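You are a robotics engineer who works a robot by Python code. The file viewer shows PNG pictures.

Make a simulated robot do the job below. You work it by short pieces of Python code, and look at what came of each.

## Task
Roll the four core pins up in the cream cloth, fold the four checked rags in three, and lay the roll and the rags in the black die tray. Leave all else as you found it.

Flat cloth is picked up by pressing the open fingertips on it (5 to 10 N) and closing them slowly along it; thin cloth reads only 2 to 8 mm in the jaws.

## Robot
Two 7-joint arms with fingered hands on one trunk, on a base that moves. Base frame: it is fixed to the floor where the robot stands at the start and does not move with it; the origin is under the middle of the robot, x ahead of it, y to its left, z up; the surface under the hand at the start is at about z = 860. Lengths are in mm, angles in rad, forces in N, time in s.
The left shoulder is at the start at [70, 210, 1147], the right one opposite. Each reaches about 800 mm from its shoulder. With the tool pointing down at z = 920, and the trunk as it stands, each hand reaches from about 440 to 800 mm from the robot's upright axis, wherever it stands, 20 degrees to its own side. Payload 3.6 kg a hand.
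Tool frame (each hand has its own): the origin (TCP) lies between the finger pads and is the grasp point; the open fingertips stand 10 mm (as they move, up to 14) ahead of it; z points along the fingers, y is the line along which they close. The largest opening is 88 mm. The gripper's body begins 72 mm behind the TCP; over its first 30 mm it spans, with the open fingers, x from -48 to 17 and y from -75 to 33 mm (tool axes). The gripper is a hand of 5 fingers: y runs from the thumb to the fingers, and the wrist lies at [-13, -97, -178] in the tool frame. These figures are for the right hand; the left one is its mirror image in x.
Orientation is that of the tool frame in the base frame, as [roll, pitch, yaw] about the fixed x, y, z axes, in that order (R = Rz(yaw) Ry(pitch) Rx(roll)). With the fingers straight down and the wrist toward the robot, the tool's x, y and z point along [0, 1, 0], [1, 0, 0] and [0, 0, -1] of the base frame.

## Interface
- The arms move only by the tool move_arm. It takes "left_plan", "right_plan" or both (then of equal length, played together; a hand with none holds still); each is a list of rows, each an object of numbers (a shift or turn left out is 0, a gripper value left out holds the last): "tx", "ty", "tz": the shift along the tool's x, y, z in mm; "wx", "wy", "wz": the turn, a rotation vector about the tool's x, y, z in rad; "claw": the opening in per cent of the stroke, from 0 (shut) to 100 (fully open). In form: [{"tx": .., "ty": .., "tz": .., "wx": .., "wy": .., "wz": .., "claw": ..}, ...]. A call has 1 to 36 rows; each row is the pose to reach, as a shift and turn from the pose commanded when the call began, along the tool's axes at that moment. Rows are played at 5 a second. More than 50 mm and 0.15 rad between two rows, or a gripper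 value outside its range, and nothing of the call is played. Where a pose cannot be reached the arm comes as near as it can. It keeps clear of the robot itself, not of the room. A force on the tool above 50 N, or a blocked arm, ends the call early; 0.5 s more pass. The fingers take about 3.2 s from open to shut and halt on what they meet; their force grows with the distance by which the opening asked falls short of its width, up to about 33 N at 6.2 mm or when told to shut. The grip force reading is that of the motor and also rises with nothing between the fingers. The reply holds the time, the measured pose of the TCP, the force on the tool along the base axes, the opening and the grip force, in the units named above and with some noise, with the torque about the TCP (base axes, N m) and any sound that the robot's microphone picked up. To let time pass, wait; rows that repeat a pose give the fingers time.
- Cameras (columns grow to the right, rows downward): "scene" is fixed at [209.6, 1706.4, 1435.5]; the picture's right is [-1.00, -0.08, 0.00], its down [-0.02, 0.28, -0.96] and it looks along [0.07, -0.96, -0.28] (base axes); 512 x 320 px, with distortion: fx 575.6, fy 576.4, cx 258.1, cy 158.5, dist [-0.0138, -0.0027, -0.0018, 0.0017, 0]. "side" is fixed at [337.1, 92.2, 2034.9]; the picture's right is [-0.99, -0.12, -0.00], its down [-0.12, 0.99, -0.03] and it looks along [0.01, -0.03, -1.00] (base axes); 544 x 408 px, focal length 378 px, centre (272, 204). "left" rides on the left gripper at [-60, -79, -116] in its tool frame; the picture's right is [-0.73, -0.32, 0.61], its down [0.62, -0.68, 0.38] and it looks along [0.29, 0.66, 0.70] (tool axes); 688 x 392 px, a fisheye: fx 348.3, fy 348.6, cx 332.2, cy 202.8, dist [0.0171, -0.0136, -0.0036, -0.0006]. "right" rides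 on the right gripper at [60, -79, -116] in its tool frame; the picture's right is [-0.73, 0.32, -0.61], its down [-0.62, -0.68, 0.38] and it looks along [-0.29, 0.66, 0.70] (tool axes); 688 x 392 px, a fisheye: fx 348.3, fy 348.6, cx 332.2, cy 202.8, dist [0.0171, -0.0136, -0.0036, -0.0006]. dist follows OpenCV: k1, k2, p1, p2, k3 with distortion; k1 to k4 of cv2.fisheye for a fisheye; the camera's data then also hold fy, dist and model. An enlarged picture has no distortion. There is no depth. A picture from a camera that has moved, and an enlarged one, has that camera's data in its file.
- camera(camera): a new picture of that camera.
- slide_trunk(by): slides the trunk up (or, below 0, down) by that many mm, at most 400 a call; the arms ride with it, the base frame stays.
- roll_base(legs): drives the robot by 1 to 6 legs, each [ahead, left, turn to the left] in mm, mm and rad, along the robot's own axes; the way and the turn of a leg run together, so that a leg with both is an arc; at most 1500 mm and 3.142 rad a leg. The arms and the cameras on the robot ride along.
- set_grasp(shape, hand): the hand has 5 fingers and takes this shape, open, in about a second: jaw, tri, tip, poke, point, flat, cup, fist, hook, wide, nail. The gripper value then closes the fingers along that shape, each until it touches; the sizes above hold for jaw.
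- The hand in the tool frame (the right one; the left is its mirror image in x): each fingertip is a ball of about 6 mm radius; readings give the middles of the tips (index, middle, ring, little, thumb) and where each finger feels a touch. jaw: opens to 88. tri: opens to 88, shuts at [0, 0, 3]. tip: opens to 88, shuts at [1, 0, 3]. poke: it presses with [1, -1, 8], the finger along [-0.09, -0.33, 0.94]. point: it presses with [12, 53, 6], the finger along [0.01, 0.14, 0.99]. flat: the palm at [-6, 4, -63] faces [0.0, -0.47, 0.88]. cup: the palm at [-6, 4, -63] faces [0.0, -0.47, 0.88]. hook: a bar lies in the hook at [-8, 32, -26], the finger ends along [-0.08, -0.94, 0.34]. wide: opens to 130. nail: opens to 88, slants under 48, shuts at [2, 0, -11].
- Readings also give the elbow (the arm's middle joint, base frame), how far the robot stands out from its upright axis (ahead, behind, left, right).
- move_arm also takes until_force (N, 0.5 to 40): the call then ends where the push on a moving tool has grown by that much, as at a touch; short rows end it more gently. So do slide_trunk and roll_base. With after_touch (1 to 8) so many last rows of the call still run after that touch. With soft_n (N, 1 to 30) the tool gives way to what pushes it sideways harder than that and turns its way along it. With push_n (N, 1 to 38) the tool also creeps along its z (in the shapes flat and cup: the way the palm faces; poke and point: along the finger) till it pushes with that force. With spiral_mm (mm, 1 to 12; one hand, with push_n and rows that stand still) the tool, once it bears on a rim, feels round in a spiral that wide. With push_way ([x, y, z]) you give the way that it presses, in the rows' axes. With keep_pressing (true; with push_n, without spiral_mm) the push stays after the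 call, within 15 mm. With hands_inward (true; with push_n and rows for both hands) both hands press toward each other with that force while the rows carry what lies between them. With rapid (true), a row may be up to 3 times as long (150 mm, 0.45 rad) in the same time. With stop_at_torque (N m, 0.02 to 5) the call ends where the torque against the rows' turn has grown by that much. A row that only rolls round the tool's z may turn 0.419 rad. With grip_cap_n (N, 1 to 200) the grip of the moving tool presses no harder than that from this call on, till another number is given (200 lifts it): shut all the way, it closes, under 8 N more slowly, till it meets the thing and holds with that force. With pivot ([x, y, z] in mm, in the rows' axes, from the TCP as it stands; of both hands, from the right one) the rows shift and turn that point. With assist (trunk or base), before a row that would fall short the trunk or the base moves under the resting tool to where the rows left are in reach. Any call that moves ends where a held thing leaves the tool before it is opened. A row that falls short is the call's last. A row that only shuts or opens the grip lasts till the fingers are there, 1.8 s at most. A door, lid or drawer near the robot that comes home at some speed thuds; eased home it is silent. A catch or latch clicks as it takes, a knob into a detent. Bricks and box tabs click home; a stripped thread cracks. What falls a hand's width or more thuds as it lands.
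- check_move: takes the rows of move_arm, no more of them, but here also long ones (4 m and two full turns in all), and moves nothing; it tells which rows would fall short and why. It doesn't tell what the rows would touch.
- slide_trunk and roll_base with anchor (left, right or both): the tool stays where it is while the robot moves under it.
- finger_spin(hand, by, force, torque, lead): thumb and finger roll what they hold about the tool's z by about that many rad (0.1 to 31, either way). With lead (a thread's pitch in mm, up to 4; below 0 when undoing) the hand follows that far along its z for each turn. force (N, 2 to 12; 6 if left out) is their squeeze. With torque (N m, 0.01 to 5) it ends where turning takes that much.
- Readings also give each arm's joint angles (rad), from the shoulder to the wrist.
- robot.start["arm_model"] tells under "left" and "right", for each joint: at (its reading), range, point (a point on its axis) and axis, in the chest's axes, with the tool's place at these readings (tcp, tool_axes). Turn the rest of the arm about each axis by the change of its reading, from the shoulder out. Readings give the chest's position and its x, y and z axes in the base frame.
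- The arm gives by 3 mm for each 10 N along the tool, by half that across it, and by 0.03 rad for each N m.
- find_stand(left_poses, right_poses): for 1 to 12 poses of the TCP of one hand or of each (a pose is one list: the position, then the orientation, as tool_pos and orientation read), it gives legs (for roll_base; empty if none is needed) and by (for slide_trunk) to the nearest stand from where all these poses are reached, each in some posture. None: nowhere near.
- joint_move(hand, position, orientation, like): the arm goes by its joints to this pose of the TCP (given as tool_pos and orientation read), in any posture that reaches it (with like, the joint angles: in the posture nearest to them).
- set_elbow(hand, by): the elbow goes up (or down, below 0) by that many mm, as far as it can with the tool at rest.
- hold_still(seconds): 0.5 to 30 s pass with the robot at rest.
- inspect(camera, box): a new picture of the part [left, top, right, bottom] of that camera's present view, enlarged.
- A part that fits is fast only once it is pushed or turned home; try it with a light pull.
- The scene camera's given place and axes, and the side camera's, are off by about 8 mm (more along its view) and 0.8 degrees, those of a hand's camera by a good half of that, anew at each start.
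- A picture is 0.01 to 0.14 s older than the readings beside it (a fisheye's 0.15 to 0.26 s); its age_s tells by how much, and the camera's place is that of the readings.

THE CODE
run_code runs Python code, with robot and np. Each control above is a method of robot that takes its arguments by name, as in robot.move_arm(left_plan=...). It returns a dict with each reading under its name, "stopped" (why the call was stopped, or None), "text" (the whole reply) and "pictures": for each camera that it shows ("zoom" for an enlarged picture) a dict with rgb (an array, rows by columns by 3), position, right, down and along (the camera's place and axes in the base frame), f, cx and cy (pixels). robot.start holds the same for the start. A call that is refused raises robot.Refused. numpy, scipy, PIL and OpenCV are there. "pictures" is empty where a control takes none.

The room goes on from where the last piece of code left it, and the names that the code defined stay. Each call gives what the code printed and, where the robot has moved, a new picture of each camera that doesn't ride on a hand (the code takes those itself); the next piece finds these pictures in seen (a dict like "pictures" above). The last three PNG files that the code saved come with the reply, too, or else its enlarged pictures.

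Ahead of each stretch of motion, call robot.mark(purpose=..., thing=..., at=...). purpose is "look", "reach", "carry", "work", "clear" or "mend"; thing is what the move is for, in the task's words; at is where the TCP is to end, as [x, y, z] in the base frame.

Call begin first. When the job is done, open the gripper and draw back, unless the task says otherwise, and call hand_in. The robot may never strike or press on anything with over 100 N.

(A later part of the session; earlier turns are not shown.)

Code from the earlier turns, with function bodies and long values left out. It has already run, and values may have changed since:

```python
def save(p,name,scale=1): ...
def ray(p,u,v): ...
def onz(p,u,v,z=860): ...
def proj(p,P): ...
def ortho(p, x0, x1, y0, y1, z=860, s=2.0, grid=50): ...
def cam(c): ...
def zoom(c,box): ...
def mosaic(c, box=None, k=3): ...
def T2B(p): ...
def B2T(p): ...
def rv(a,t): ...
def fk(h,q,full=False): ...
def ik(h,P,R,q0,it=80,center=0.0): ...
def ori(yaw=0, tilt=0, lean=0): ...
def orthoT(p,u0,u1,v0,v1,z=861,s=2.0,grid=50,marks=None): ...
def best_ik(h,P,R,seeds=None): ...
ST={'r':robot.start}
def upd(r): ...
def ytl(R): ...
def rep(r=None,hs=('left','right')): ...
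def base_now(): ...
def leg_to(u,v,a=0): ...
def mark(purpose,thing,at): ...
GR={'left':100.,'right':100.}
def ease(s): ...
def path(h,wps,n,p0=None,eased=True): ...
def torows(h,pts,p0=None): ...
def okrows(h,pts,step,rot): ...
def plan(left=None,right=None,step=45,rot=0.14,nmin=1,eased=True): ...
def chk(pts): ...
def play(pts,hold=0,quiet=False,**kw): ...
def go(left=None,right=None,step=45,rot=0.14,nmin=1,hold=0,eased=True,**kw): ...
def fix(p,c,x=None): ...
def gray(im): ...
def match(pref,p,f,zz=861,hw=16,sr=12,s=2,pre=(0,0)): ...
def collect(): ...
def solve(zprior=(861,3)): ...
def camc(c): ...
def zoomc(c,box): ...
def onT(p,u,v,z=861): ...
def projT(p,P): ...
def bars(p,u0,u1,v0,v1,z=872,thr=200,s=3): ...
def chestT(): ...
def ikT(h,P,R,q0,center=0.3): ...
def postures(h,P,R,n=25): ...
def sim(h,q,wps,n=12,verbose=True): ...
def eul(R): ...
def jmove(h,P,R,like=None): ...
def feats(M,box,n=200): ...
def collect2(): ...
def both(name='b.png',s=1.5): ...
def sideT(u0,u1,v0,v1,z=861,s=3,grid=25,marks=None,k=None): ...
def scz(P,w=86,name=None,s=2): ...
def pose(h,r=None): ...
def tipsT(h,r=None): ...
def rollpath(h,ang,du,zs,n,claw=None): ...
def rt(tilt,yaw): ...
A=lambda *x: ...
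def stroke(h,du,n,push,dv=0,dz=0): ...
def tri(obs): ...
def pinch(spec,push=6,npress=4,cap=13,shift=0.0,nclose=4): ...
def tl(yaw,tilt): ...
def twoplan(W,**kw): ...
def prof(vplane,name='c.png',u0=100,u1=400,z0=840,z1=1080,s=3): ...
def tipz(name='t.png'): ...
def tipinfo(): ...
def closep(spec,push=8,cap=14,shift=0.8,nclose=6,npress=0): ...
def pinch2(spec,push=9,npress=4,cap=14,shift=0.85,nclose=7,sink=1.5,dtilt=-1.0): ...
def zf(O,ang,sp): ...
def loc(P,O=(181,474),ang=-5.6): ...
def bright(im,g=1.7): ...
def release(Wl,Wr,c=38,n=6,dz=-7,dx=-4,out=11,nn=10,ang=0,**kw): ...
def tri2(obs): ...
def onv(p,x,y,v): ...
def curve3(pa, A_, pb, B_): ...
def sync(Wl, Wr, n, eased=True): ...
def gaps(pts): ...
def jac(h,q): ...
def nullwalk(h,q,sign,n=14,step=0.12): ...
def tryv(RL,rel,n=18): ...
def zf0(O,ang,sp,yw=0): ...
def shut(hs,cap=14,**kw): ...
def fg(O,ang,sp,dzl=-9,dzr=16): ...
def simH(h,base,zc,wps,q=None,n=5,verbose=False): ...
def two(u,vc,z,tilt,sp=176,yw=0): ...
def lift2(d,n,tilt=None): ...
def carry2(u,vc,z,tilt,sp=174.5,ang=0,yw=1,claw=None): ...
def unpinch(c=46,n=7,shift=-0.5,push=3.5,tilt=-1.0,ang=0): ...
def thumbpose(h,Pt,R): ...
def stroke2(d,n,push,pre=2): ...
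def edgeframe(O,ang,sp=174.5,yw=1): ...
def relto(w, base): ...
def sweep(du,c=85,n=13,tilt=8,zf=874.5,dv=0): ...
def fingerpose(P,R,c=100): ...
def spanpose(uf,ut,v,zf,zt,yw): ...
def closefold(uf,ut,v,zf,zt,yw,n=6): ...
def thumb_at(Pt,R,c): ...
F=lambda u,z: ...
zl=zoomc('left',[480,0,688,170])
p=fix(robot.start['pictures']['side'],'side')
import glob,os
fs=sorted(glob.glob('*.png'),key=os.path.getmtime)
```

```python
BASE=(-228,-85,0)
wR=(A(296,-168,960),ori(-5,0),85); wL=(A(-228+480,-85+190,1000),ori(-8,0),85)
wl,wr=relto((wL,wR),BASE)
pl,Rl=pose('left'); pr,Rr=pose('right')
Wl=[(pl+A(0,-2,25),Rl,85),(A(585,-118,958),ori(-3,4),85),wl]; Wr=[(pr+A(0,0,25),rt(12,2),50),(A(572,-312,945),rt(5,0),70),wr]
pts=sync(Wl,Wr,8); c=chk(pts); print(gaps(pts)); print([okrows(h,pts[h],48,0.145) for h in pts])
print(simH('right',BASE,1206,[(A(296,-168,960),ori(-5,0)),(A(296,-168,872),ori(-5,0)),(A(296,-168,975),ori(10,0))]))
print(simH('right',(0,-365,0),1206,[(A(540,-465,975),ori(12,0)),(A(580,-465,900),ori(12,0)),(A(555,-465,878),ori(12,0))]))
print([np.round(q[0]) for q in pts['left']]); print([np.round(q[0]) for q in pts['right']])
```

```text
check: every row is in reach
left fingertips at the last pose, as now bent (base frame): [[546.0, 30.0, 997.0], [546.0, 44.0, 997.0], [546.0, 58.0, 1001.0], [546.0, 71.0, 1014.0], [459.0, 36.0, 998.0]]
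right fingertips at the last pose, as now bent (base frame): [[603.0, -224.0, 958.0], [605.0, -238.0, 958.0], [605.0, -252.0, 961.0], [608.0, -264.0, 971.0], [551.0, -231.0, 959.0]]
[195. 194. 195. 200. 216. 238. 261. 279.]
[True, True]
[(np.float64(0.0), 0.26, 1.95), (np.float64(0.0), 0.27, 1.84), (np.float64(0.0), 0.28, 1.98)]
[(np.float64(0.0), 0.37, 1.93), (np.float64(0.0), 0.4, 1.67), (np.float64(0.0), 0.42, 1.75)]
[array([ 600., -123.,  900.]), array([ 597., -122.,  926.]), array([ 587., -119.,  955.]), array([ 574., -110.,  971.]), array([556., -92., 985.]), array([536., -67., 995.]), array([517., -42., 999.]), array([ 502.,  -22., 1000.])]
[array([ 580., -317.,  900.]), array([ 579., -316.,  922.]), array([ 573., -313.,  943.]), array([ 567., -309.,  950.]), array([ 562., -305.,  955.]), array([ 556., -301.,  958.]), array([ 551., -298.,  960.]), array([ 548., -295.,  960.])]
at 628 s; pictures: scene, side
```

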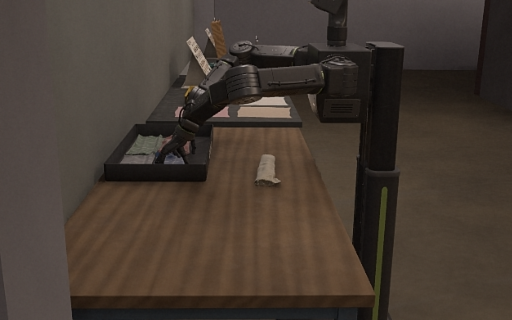

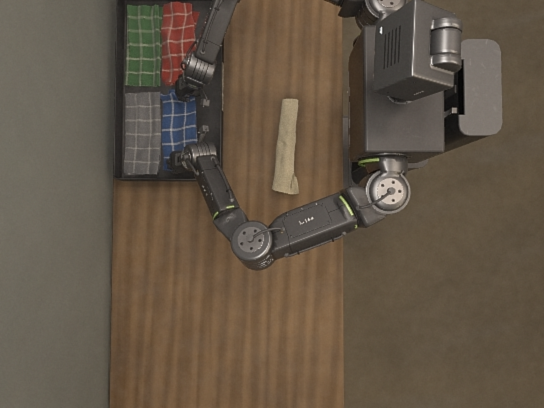

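```python
mark('clear','blue checked rag',wr[0])
play(pts)
a,b=both()
save(sideT(490,830,-640,-50,z=872,s=2,grid=25),'a.png')
prof(-345,name='c.png',u0=540,u1=830,z0=835,z1=945,s=4)
```

```text
t 630.8 stopped: None
  left [ 503.4  -22.  1001.2] ytl [-7.7  0.6  0.1] F [-0.3  0.1  0.6] w 76.0 gf 0.0 q [1.92, 1.04, -2.03, 2.24, 0.99, -1.06, 1.24]
  right [ 547.9 -294.5  960.9] ytl [-4.4  0.4 -0. ] F [ 1.  -0.   0.1] w 74.0 gf 0.0 q [1.79, 0.55, -2.02, 1.97, 0.93, -1.2, 1.72]
  | left joints allow a turn about the tool's z of: [2.269, -1.92] | right joints allow a turn about the tool's z of: [1.571, -0.873] | stops so far: 1
at 631 s; pictures: scene, side, b.png, a.png, c.png
```

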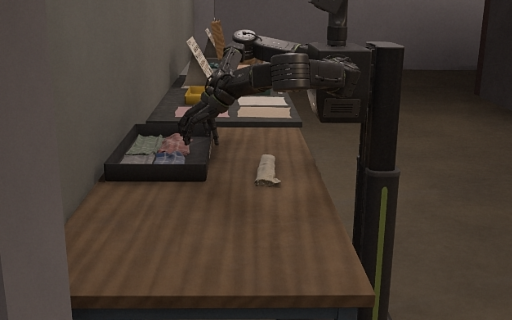

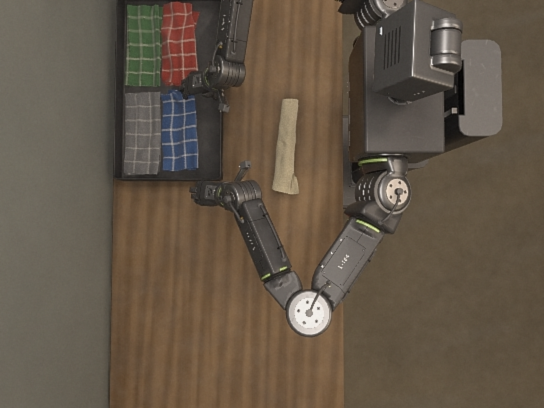

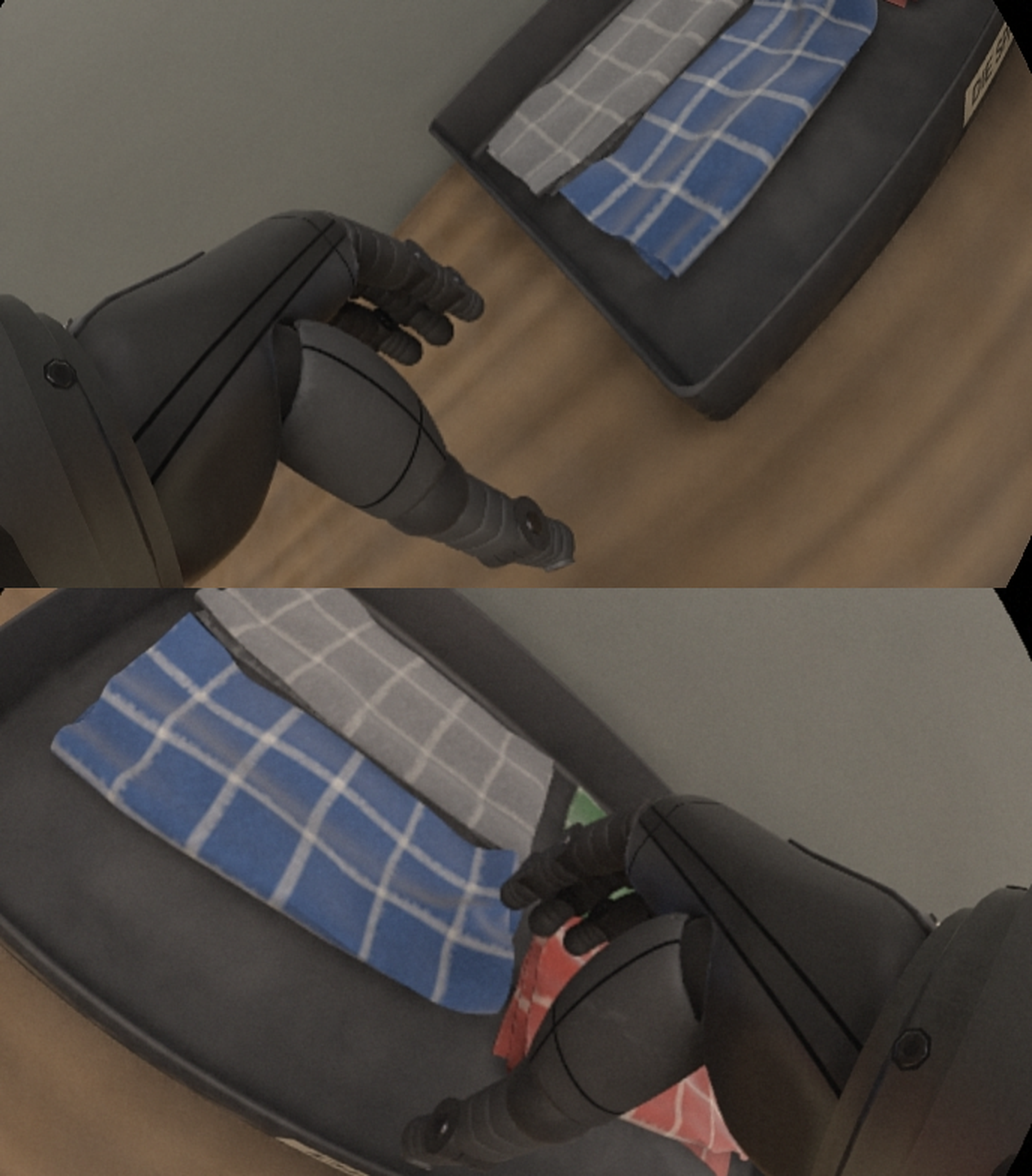

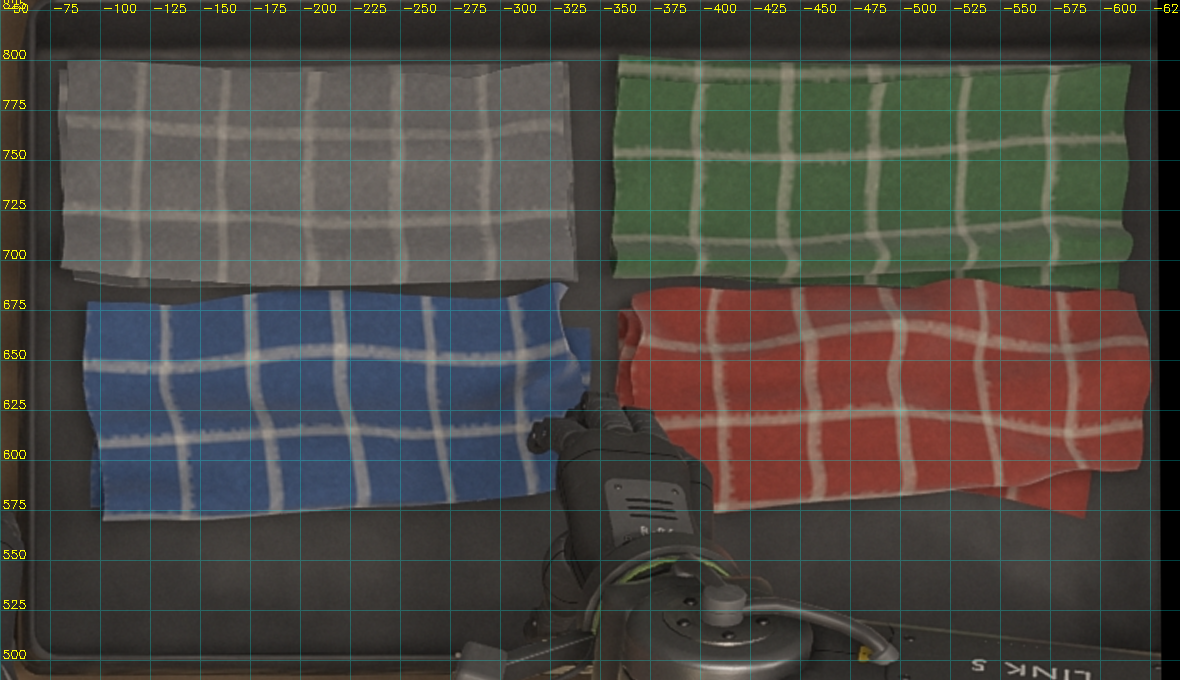

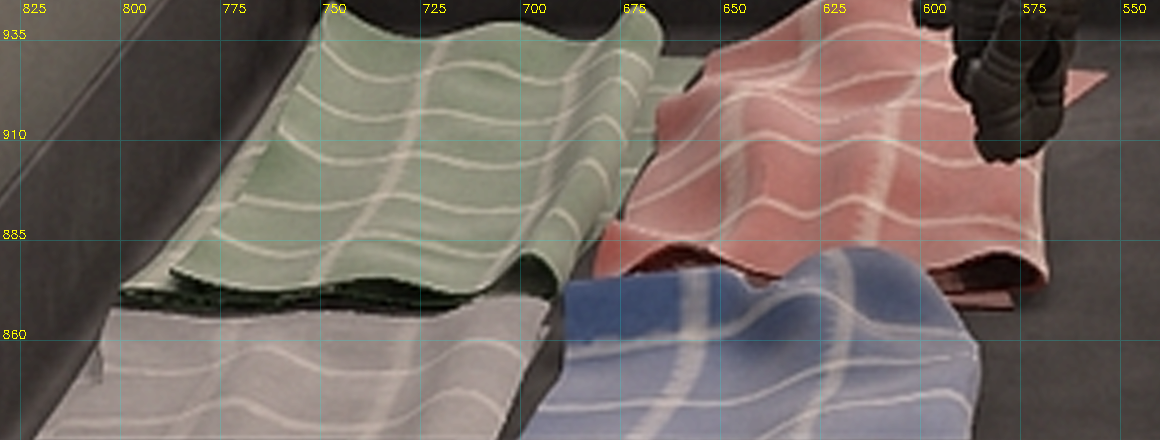

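```python
mark('reach','roll of core pins',(296,-168,872))
r=upd(robot.roll_base(legs=[leg_to(BASE[0],BASE[1],0)])); rep(r); print(base_now())
a,b=both()
o=orthoT(b,220,380,-340,0,z=874,s=3,grid=25); o2=orthoT(a,220,380,-340,0,z=874,s=3,grid=25)
save(np.vstack([o2,o]),'a.png')
```

```text
t 633.2 stopped: None
  left [ 252.7  102.9 1001.5] ytl [-8.1  0.5  0.1] F [-0.1  0.1 -0.1] w 76.0 gf 0.0 q [1.91, 1.04, -2.03, 2.24, 0.98, -1.06, 1.25]
  right [ 295.  -169.7  961.5] ytl [-4.9  0.3  0. ] F [-0.   0.5  0.1] w 74.0 gf 0.0 q [1.79, 0.55, -2.02, 1.97, 0.93, -1.2, 1.72]
  | stops so far: 1
(np.float64(-224.06513775697593), np.float64(-81.97599674262827), np.float64(-0.0066647467459243215))
at 633 s; pictures: scene, side, b.png, a.png
```

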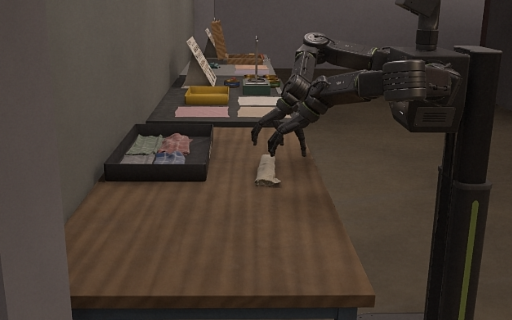

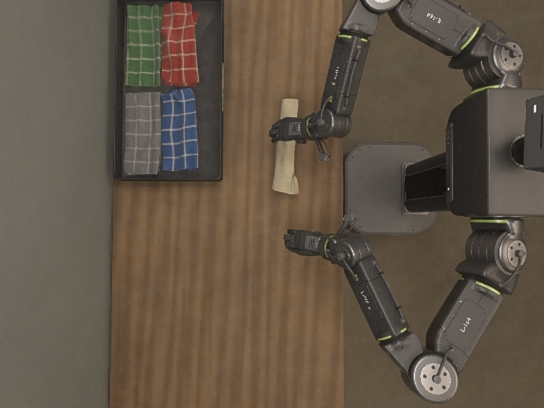

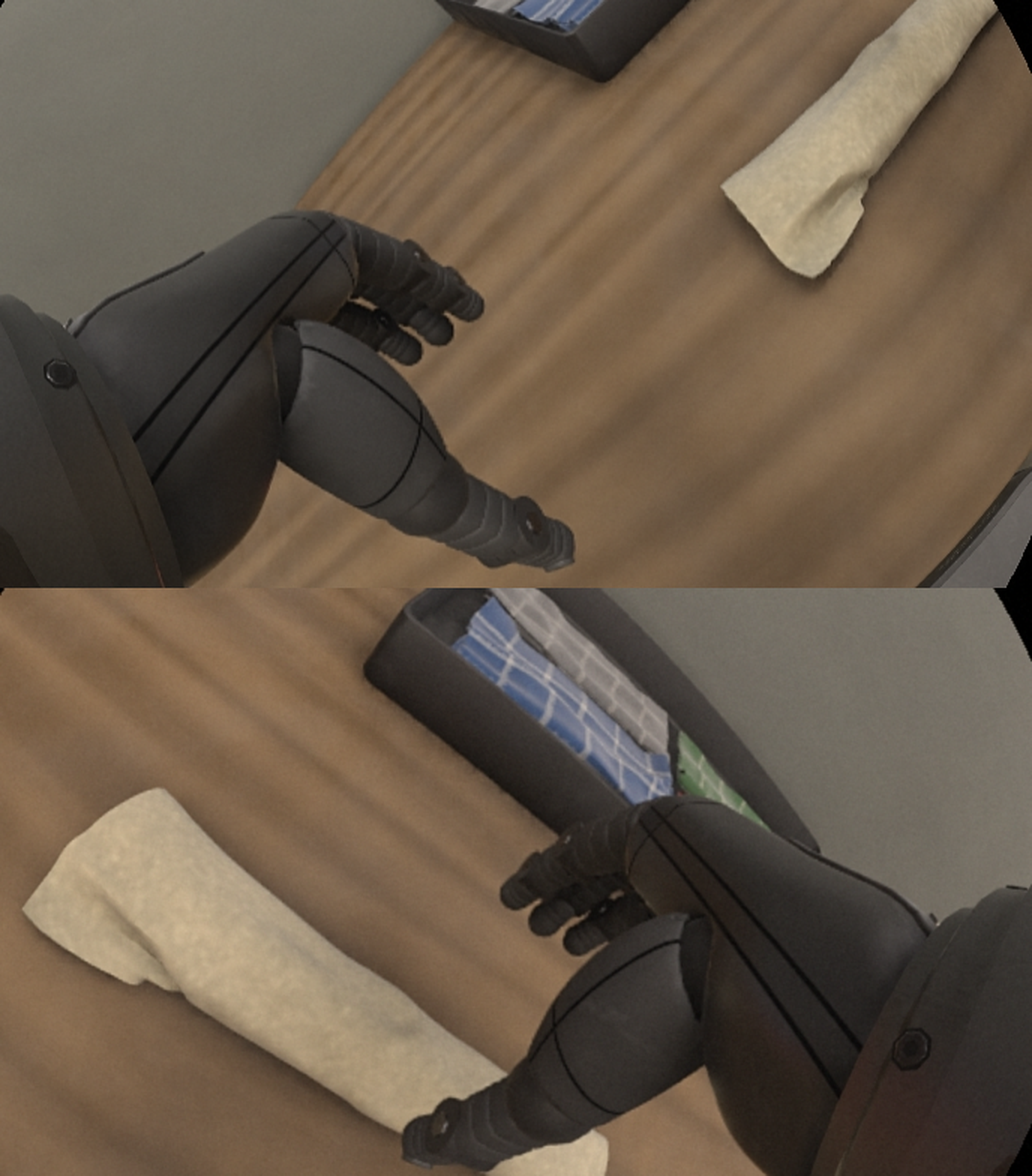

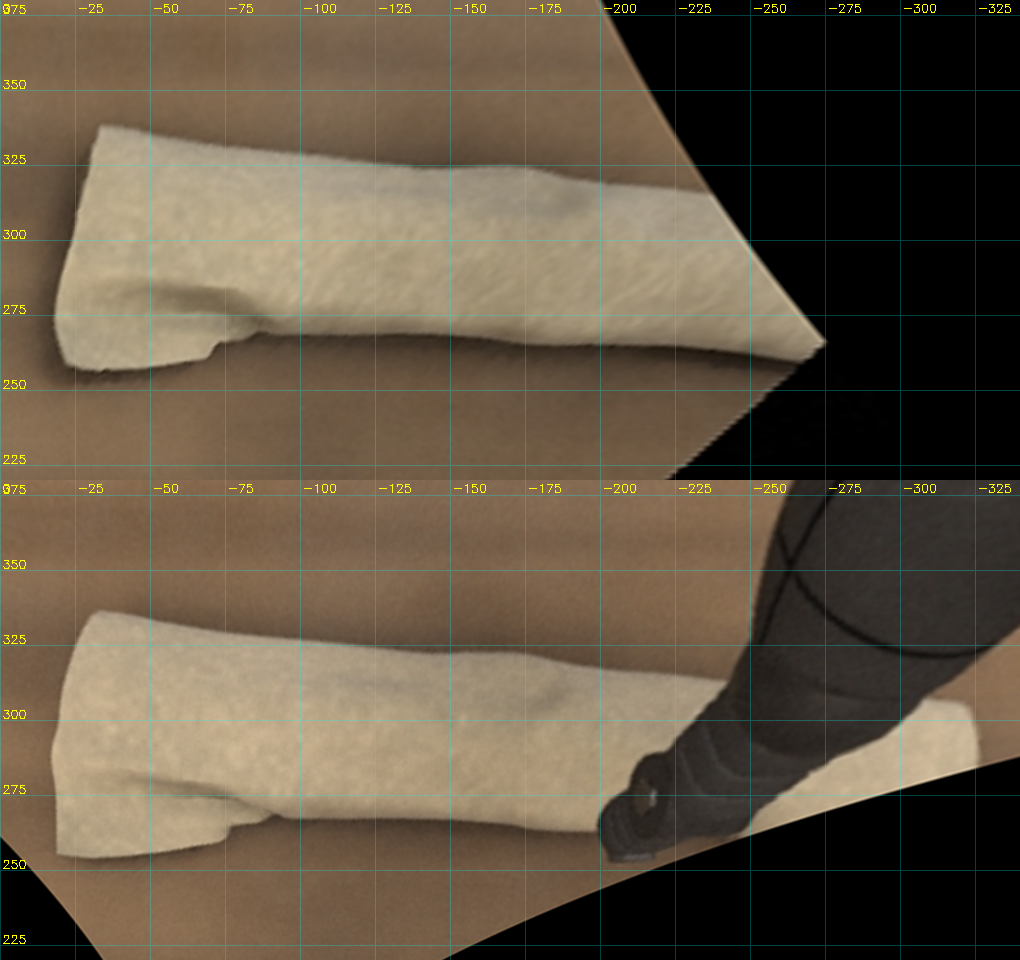

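```python
Rg=ori(-4.5,0)
mark('reach','roll of core pins',(294,-168,871))
go(right=[(A(294,-168,895),Rg,85),(A(294,-168,871.5),Rg,82)],nmin=6)
print(tipsT('right'))
F0=B2T(ST['r']['right_wrist_force']); print(F0, ST['r'].get('right_ft_torque'), [k for k in ST['r'] if 'right' in k])
```

```text
t 635.8 stopped: None
  right [ 295.6 -168.9  871.3] ytl [-4.4  0.  -0.1] F [0.2 0.4 0.6] w 72.1 gf 0.2 q [1.6, 0.49, -2.1, 1.87, 0.7, -1.13, 1.83]
  | right joints allow a turn about the tool's z of: [1.745, -0.873] | stops so far: 1
[[ 338.1 -166.7  868.4]
 [ 337.1 -180.4  866.7]
 [ 337.  -195.4  869.8]
 [ 336.  -207.8  885.2]
 [ 252.2 -165.5  869.6]]
[0.2 0.4 0.6] [-0.06, 0.07, -0.01] ['right_tool_pos', 'right_orientation', 'right_wrist_force', 'right_ft_torque', 'right_grip_width', 'right_finger_force', 'right_shape', 'right_fingertips', 'right_joint angles', 'right_elbow', "right joints allow a turn about the tool's z of"]
at 636 s; pictures: scene, side
```

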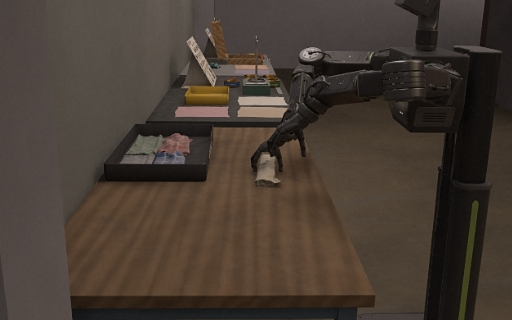

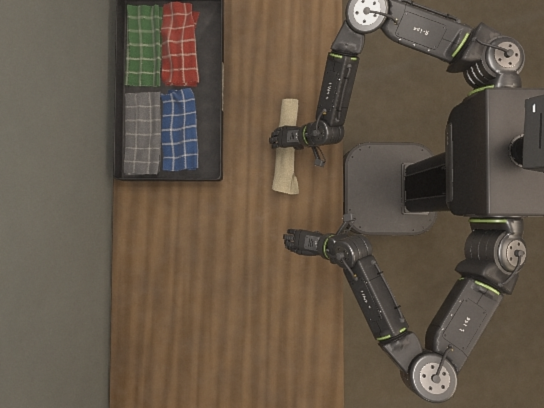

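```python
T0=np.array(ST['r']['right_ft_torque'])
r=upd(robot.move_arm(right_plan=[{'claw':0}]*2,grip_cap_n=20)); GR['right']=0; rep(r,('right',))
print(tipsT('right'))
a,b=both()
prof(-170,name='c.png',u0=220,u1=380,z0=800,z1=940,s=5)
```

```text
t 639.4 stopped: None
  right [ 295.3 -169.2  871.5] ytl [-4.4  0.1 -0.1] F [1.5 0.2 0.8] w 39.1 gf 19.8 q [1.6, 0.49, -2.1, 1.87, 0.71, -1.13, 1.82]
  | left_mean force: [-0.22, 0.2, 0.13] | right_mean force: [1.92, 0.49, 1.34] | right joints allow a turn about the tool's z of: [1.745, -0.873] | stops so far: 1
[[ 308.7 -165.5  867.8]
 [ 305.3 -180.2  868.8]
 [ 301.2 -193.2  870.7]
 [ 300.4 -205.3  881.5]
 [ 253.6 -164.1  869.6]]
at 639 s; pictures: scene, side, b.png, c.png
```

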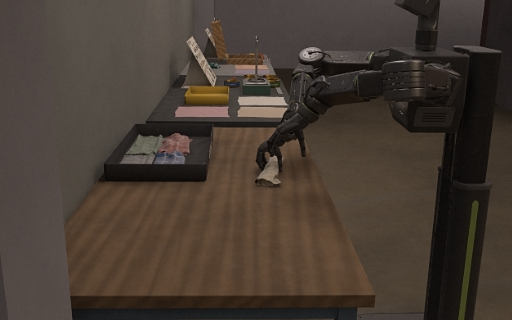

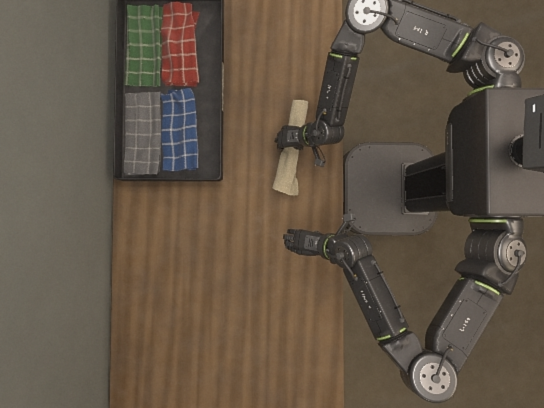

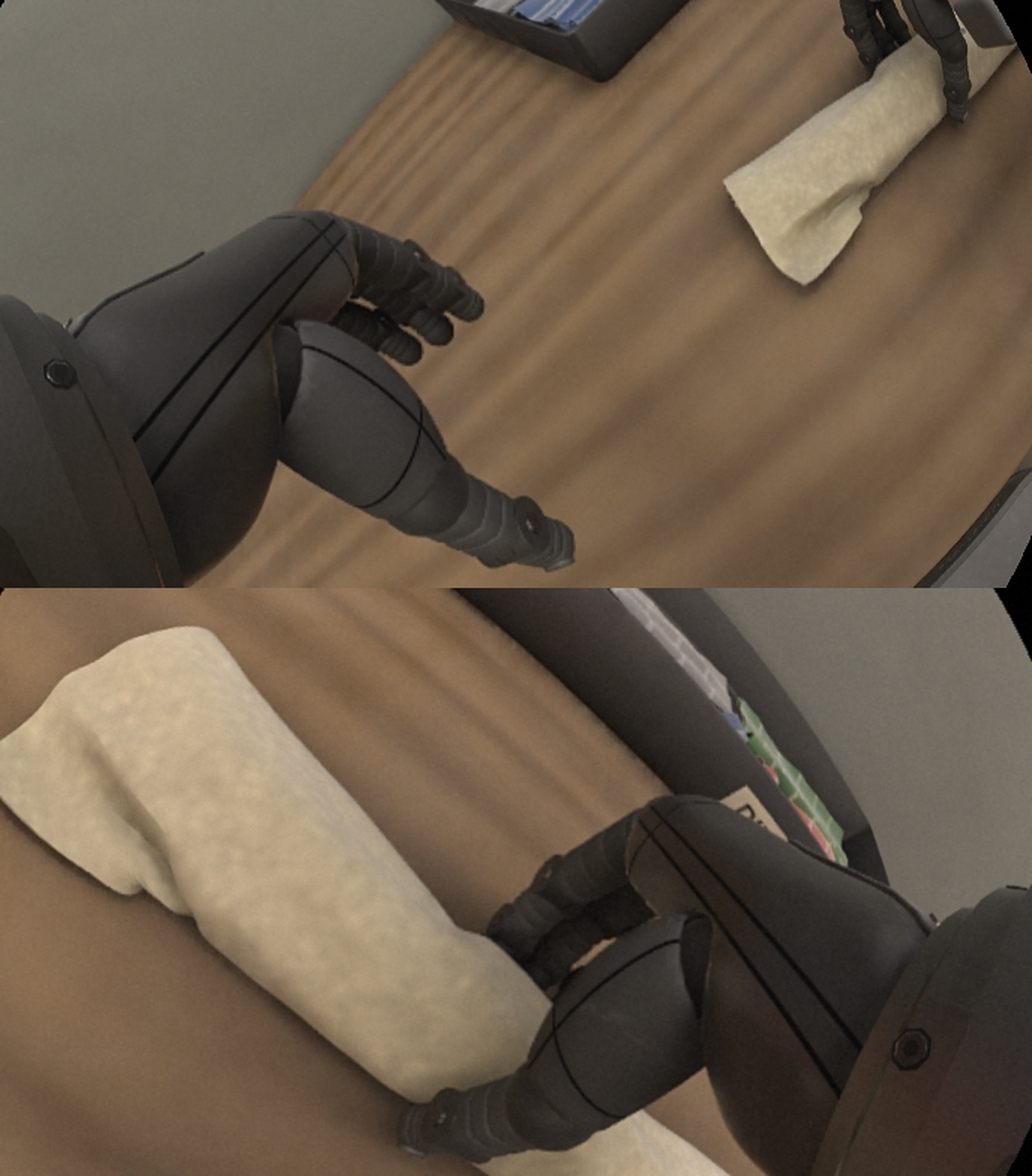

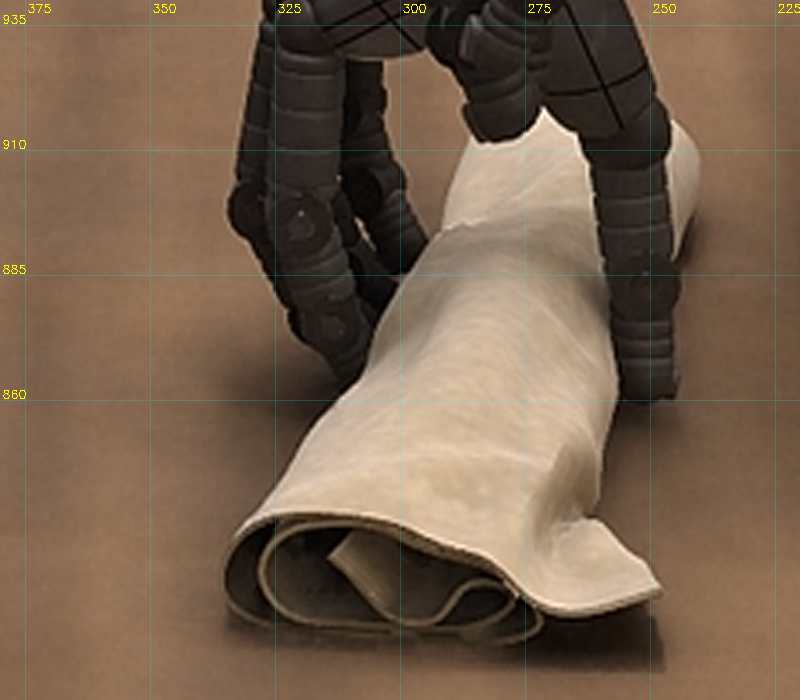

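```python
mark('carry','roll of core pins',(560,-465,878))
p,R=pose('right')
r=play({'right':path('right',[(p+A(0,0,28),R)],5)})
print(B2T(np.array(r['right_ft_torque'])-T0), tipsT('right'))
a,b=both()
prof(-170,name='c.png',u0=220,u1=380,z0=800,z1=960,s=5)
save(sideT(200,380,-350,10,z=900,s=3,grid=25),'a.png')
```

```text
t 641.0 stopped: None
  right [ 295.3 -169.6  898.9] ytl [-4.4 -0.1 -0.1] F [ 0.6  0.4 -6.4] w 30.4 gf 20.0 q [1.65, 0.52, -2.07, 1.92, 0.76, -1.16, 1.79]
  | right joints allow a turn about the tool's z of: [1.571, -0.873] | stops so far: 1
[-0.  -0.1 -0. ] [[ 307.6 -168.3  895. ]
 [ 303.5 -181.1  894.4]
 [ 299.6 -193.9  897.2]
 [ 296.5 -206.4  909.1]
 [ 257.8 -162.9  895.1]]
at 641 s; pictures: scene, side, b.png, c.png, a.png
```

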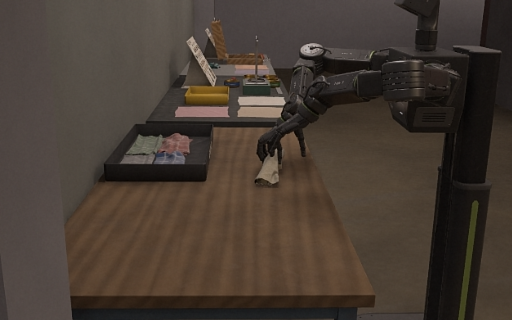

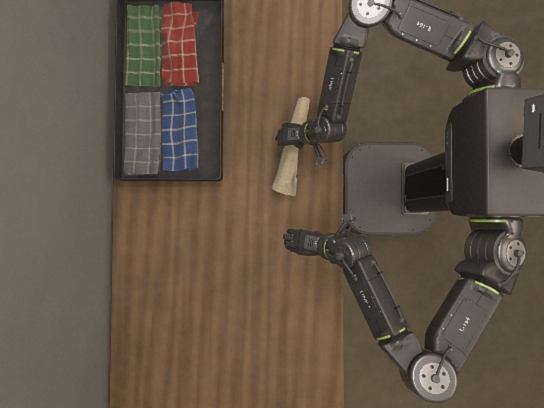

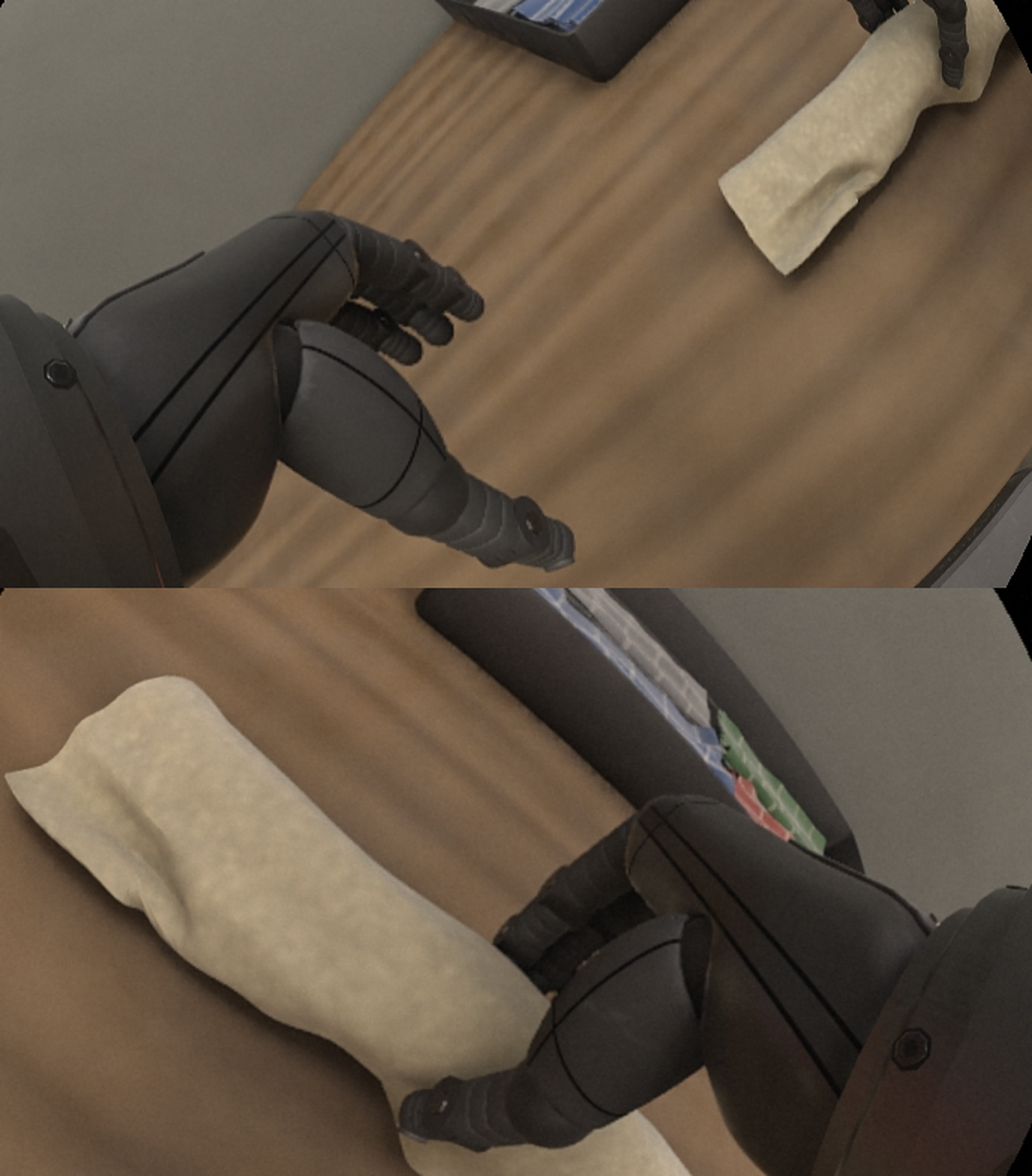

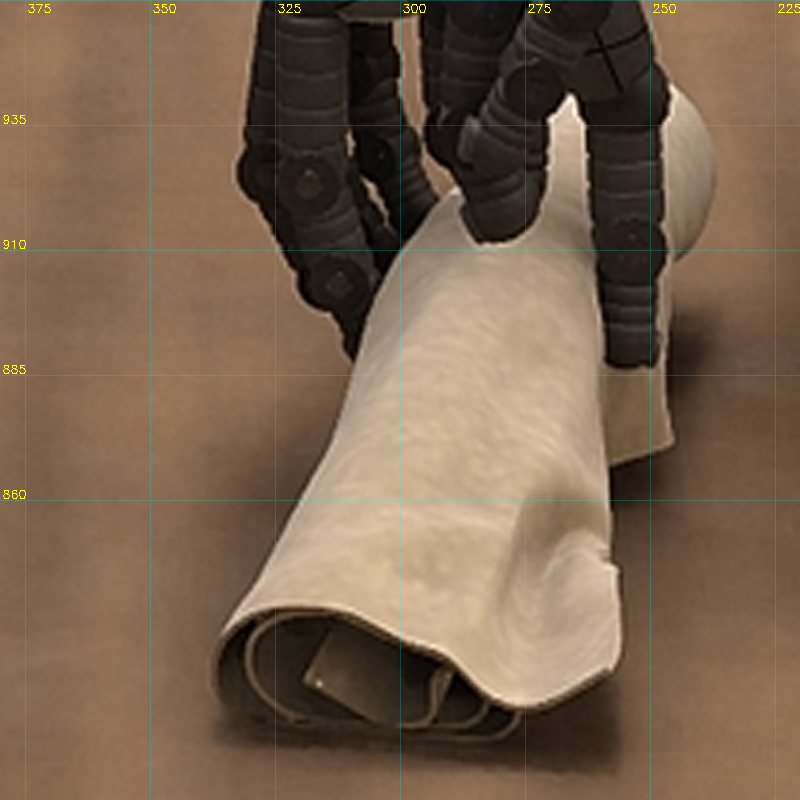

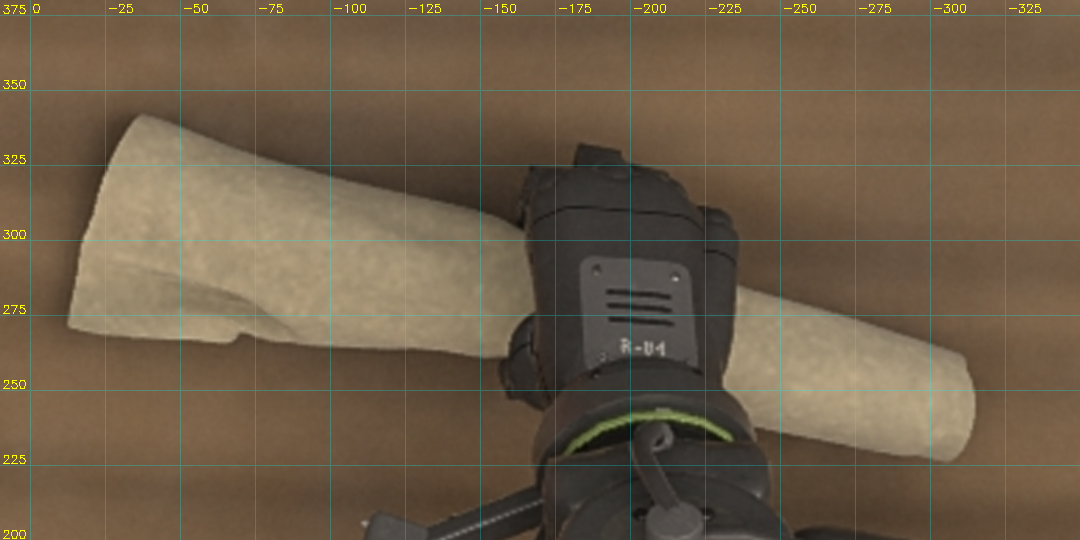

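```python
r=ST['r']; print(r['right_ft_torque'],T0,r['right_wrist_force'])
print([round(float(x),3) for x in B2T(np.array(r['right_ft_torque'])-T0)])
zl=zoomc('left',[460,0,688,200]); save(zl['rgb'],'d.png',1.2)
zr=zoomc('right',[200,230,480,392]); save(zr['rgb'],'e.png',1.2)
```

```text
[-0.08, -0.03, -0.02] [-0.1  0.1 -0. ] [0.5, 0.5, -6.4]
[-0.032, -0.097, -0.01]
at 641 s; pictures: d.png, e.png
```

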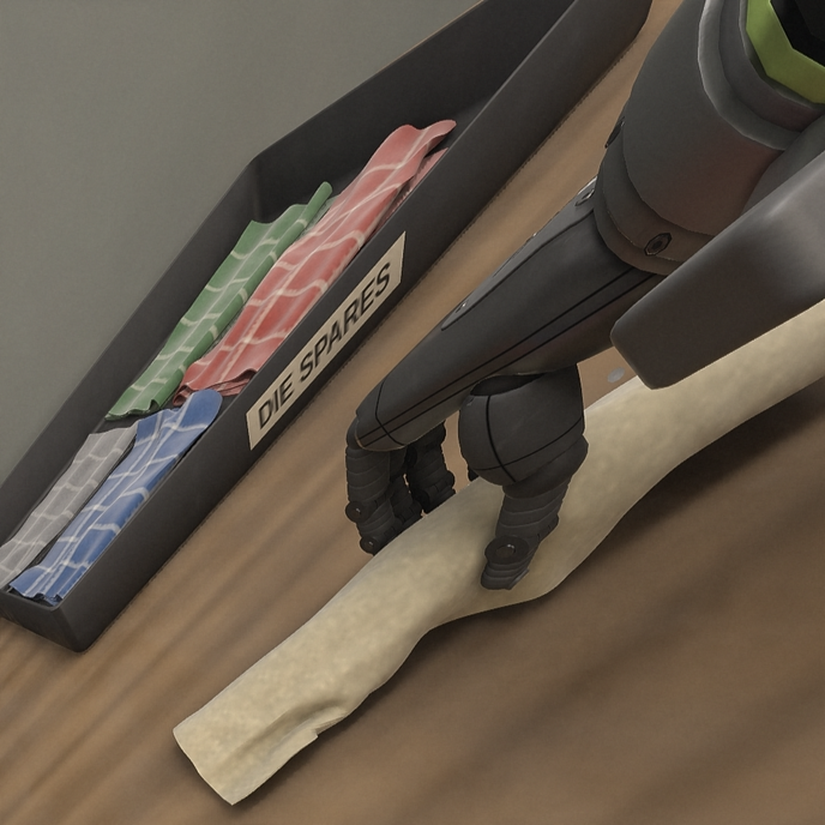

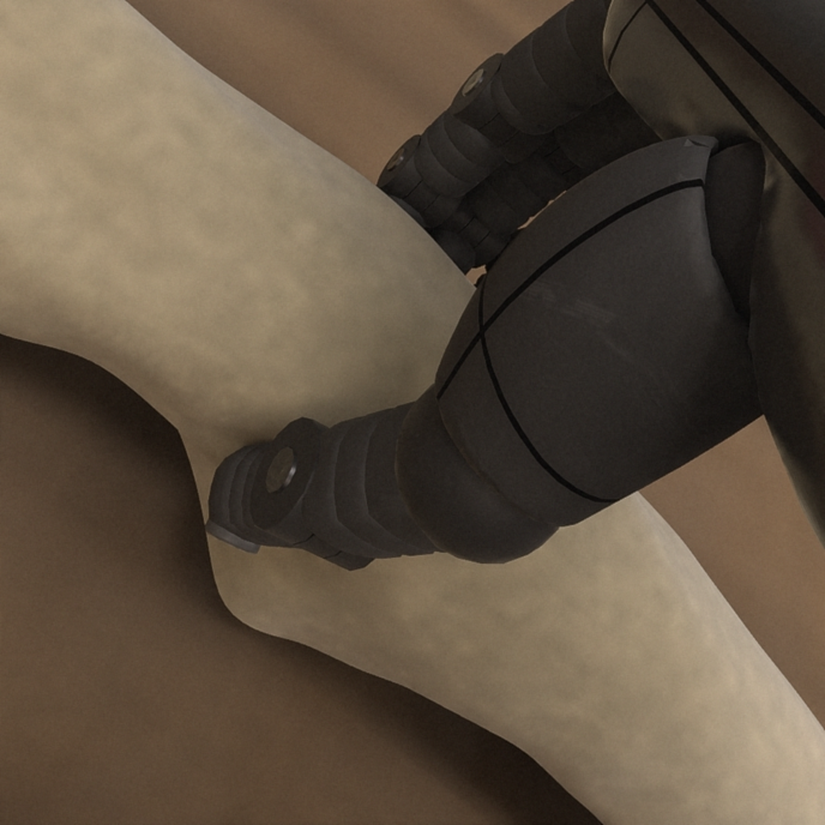

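```python
BASE=(0,-375,0)
w=(A(560,-462,990),ori(8.5,0),None)
wr=relto((w,),BASE)[0]
p,R=pose('right')
pts={'right':path('right',[(p+A(3,0,40),ori(-1,0)),wr],10)}
c=chk(pts)
if 'every row' in c['text']:
    r=play(pts)
    print([round(float(x),3) for x in B2T(np.array(r['right_ft_torque'])-T0)], tipsT('right'))
    both()
    prof(-170,name='c.png',u0=240,u1=420,z0=880,z1=1050,s=5)
    save(sideT(230,410,-350,10,z=990,s=3,grid=25),'a.png')
```

```text
check: every row is in reach
right fingertips at the last pose, as now bent (base frame): [[364.0, -127.0, 986.0], [364.0, -141.0, 986.0], [365.0, -154.0, 989.0], [366.0, -166.0, 1000.0], [315.0, -138.0, 987.0]]
t 643.8 stopped: None
  right [ 334.9 -172.9  990.7] ytl [ 8.2 -0.1  0.2] F [-1.   0.7 -1.8] w 0.8 gf 20.1 q [1.85, 0.59, -2.01, 1.85, 1.05, -0.99, 1.35]
  | right joints allow a turn about the tool's z of: [1.571, -1.92] | stops so far: 1
[-0.032, -0.097, -0.04] [[ 332.  -167.8  988.9]
 [ 329.  -182.7  990.6]
 [ 336.3 -195.4  992.6]
 [ 341.9 -208.2 1001.2]
 [ 321.6 -171.6  989.5]]
at 644 s; pictures: scene, side, b.png, c.png, a.png
```

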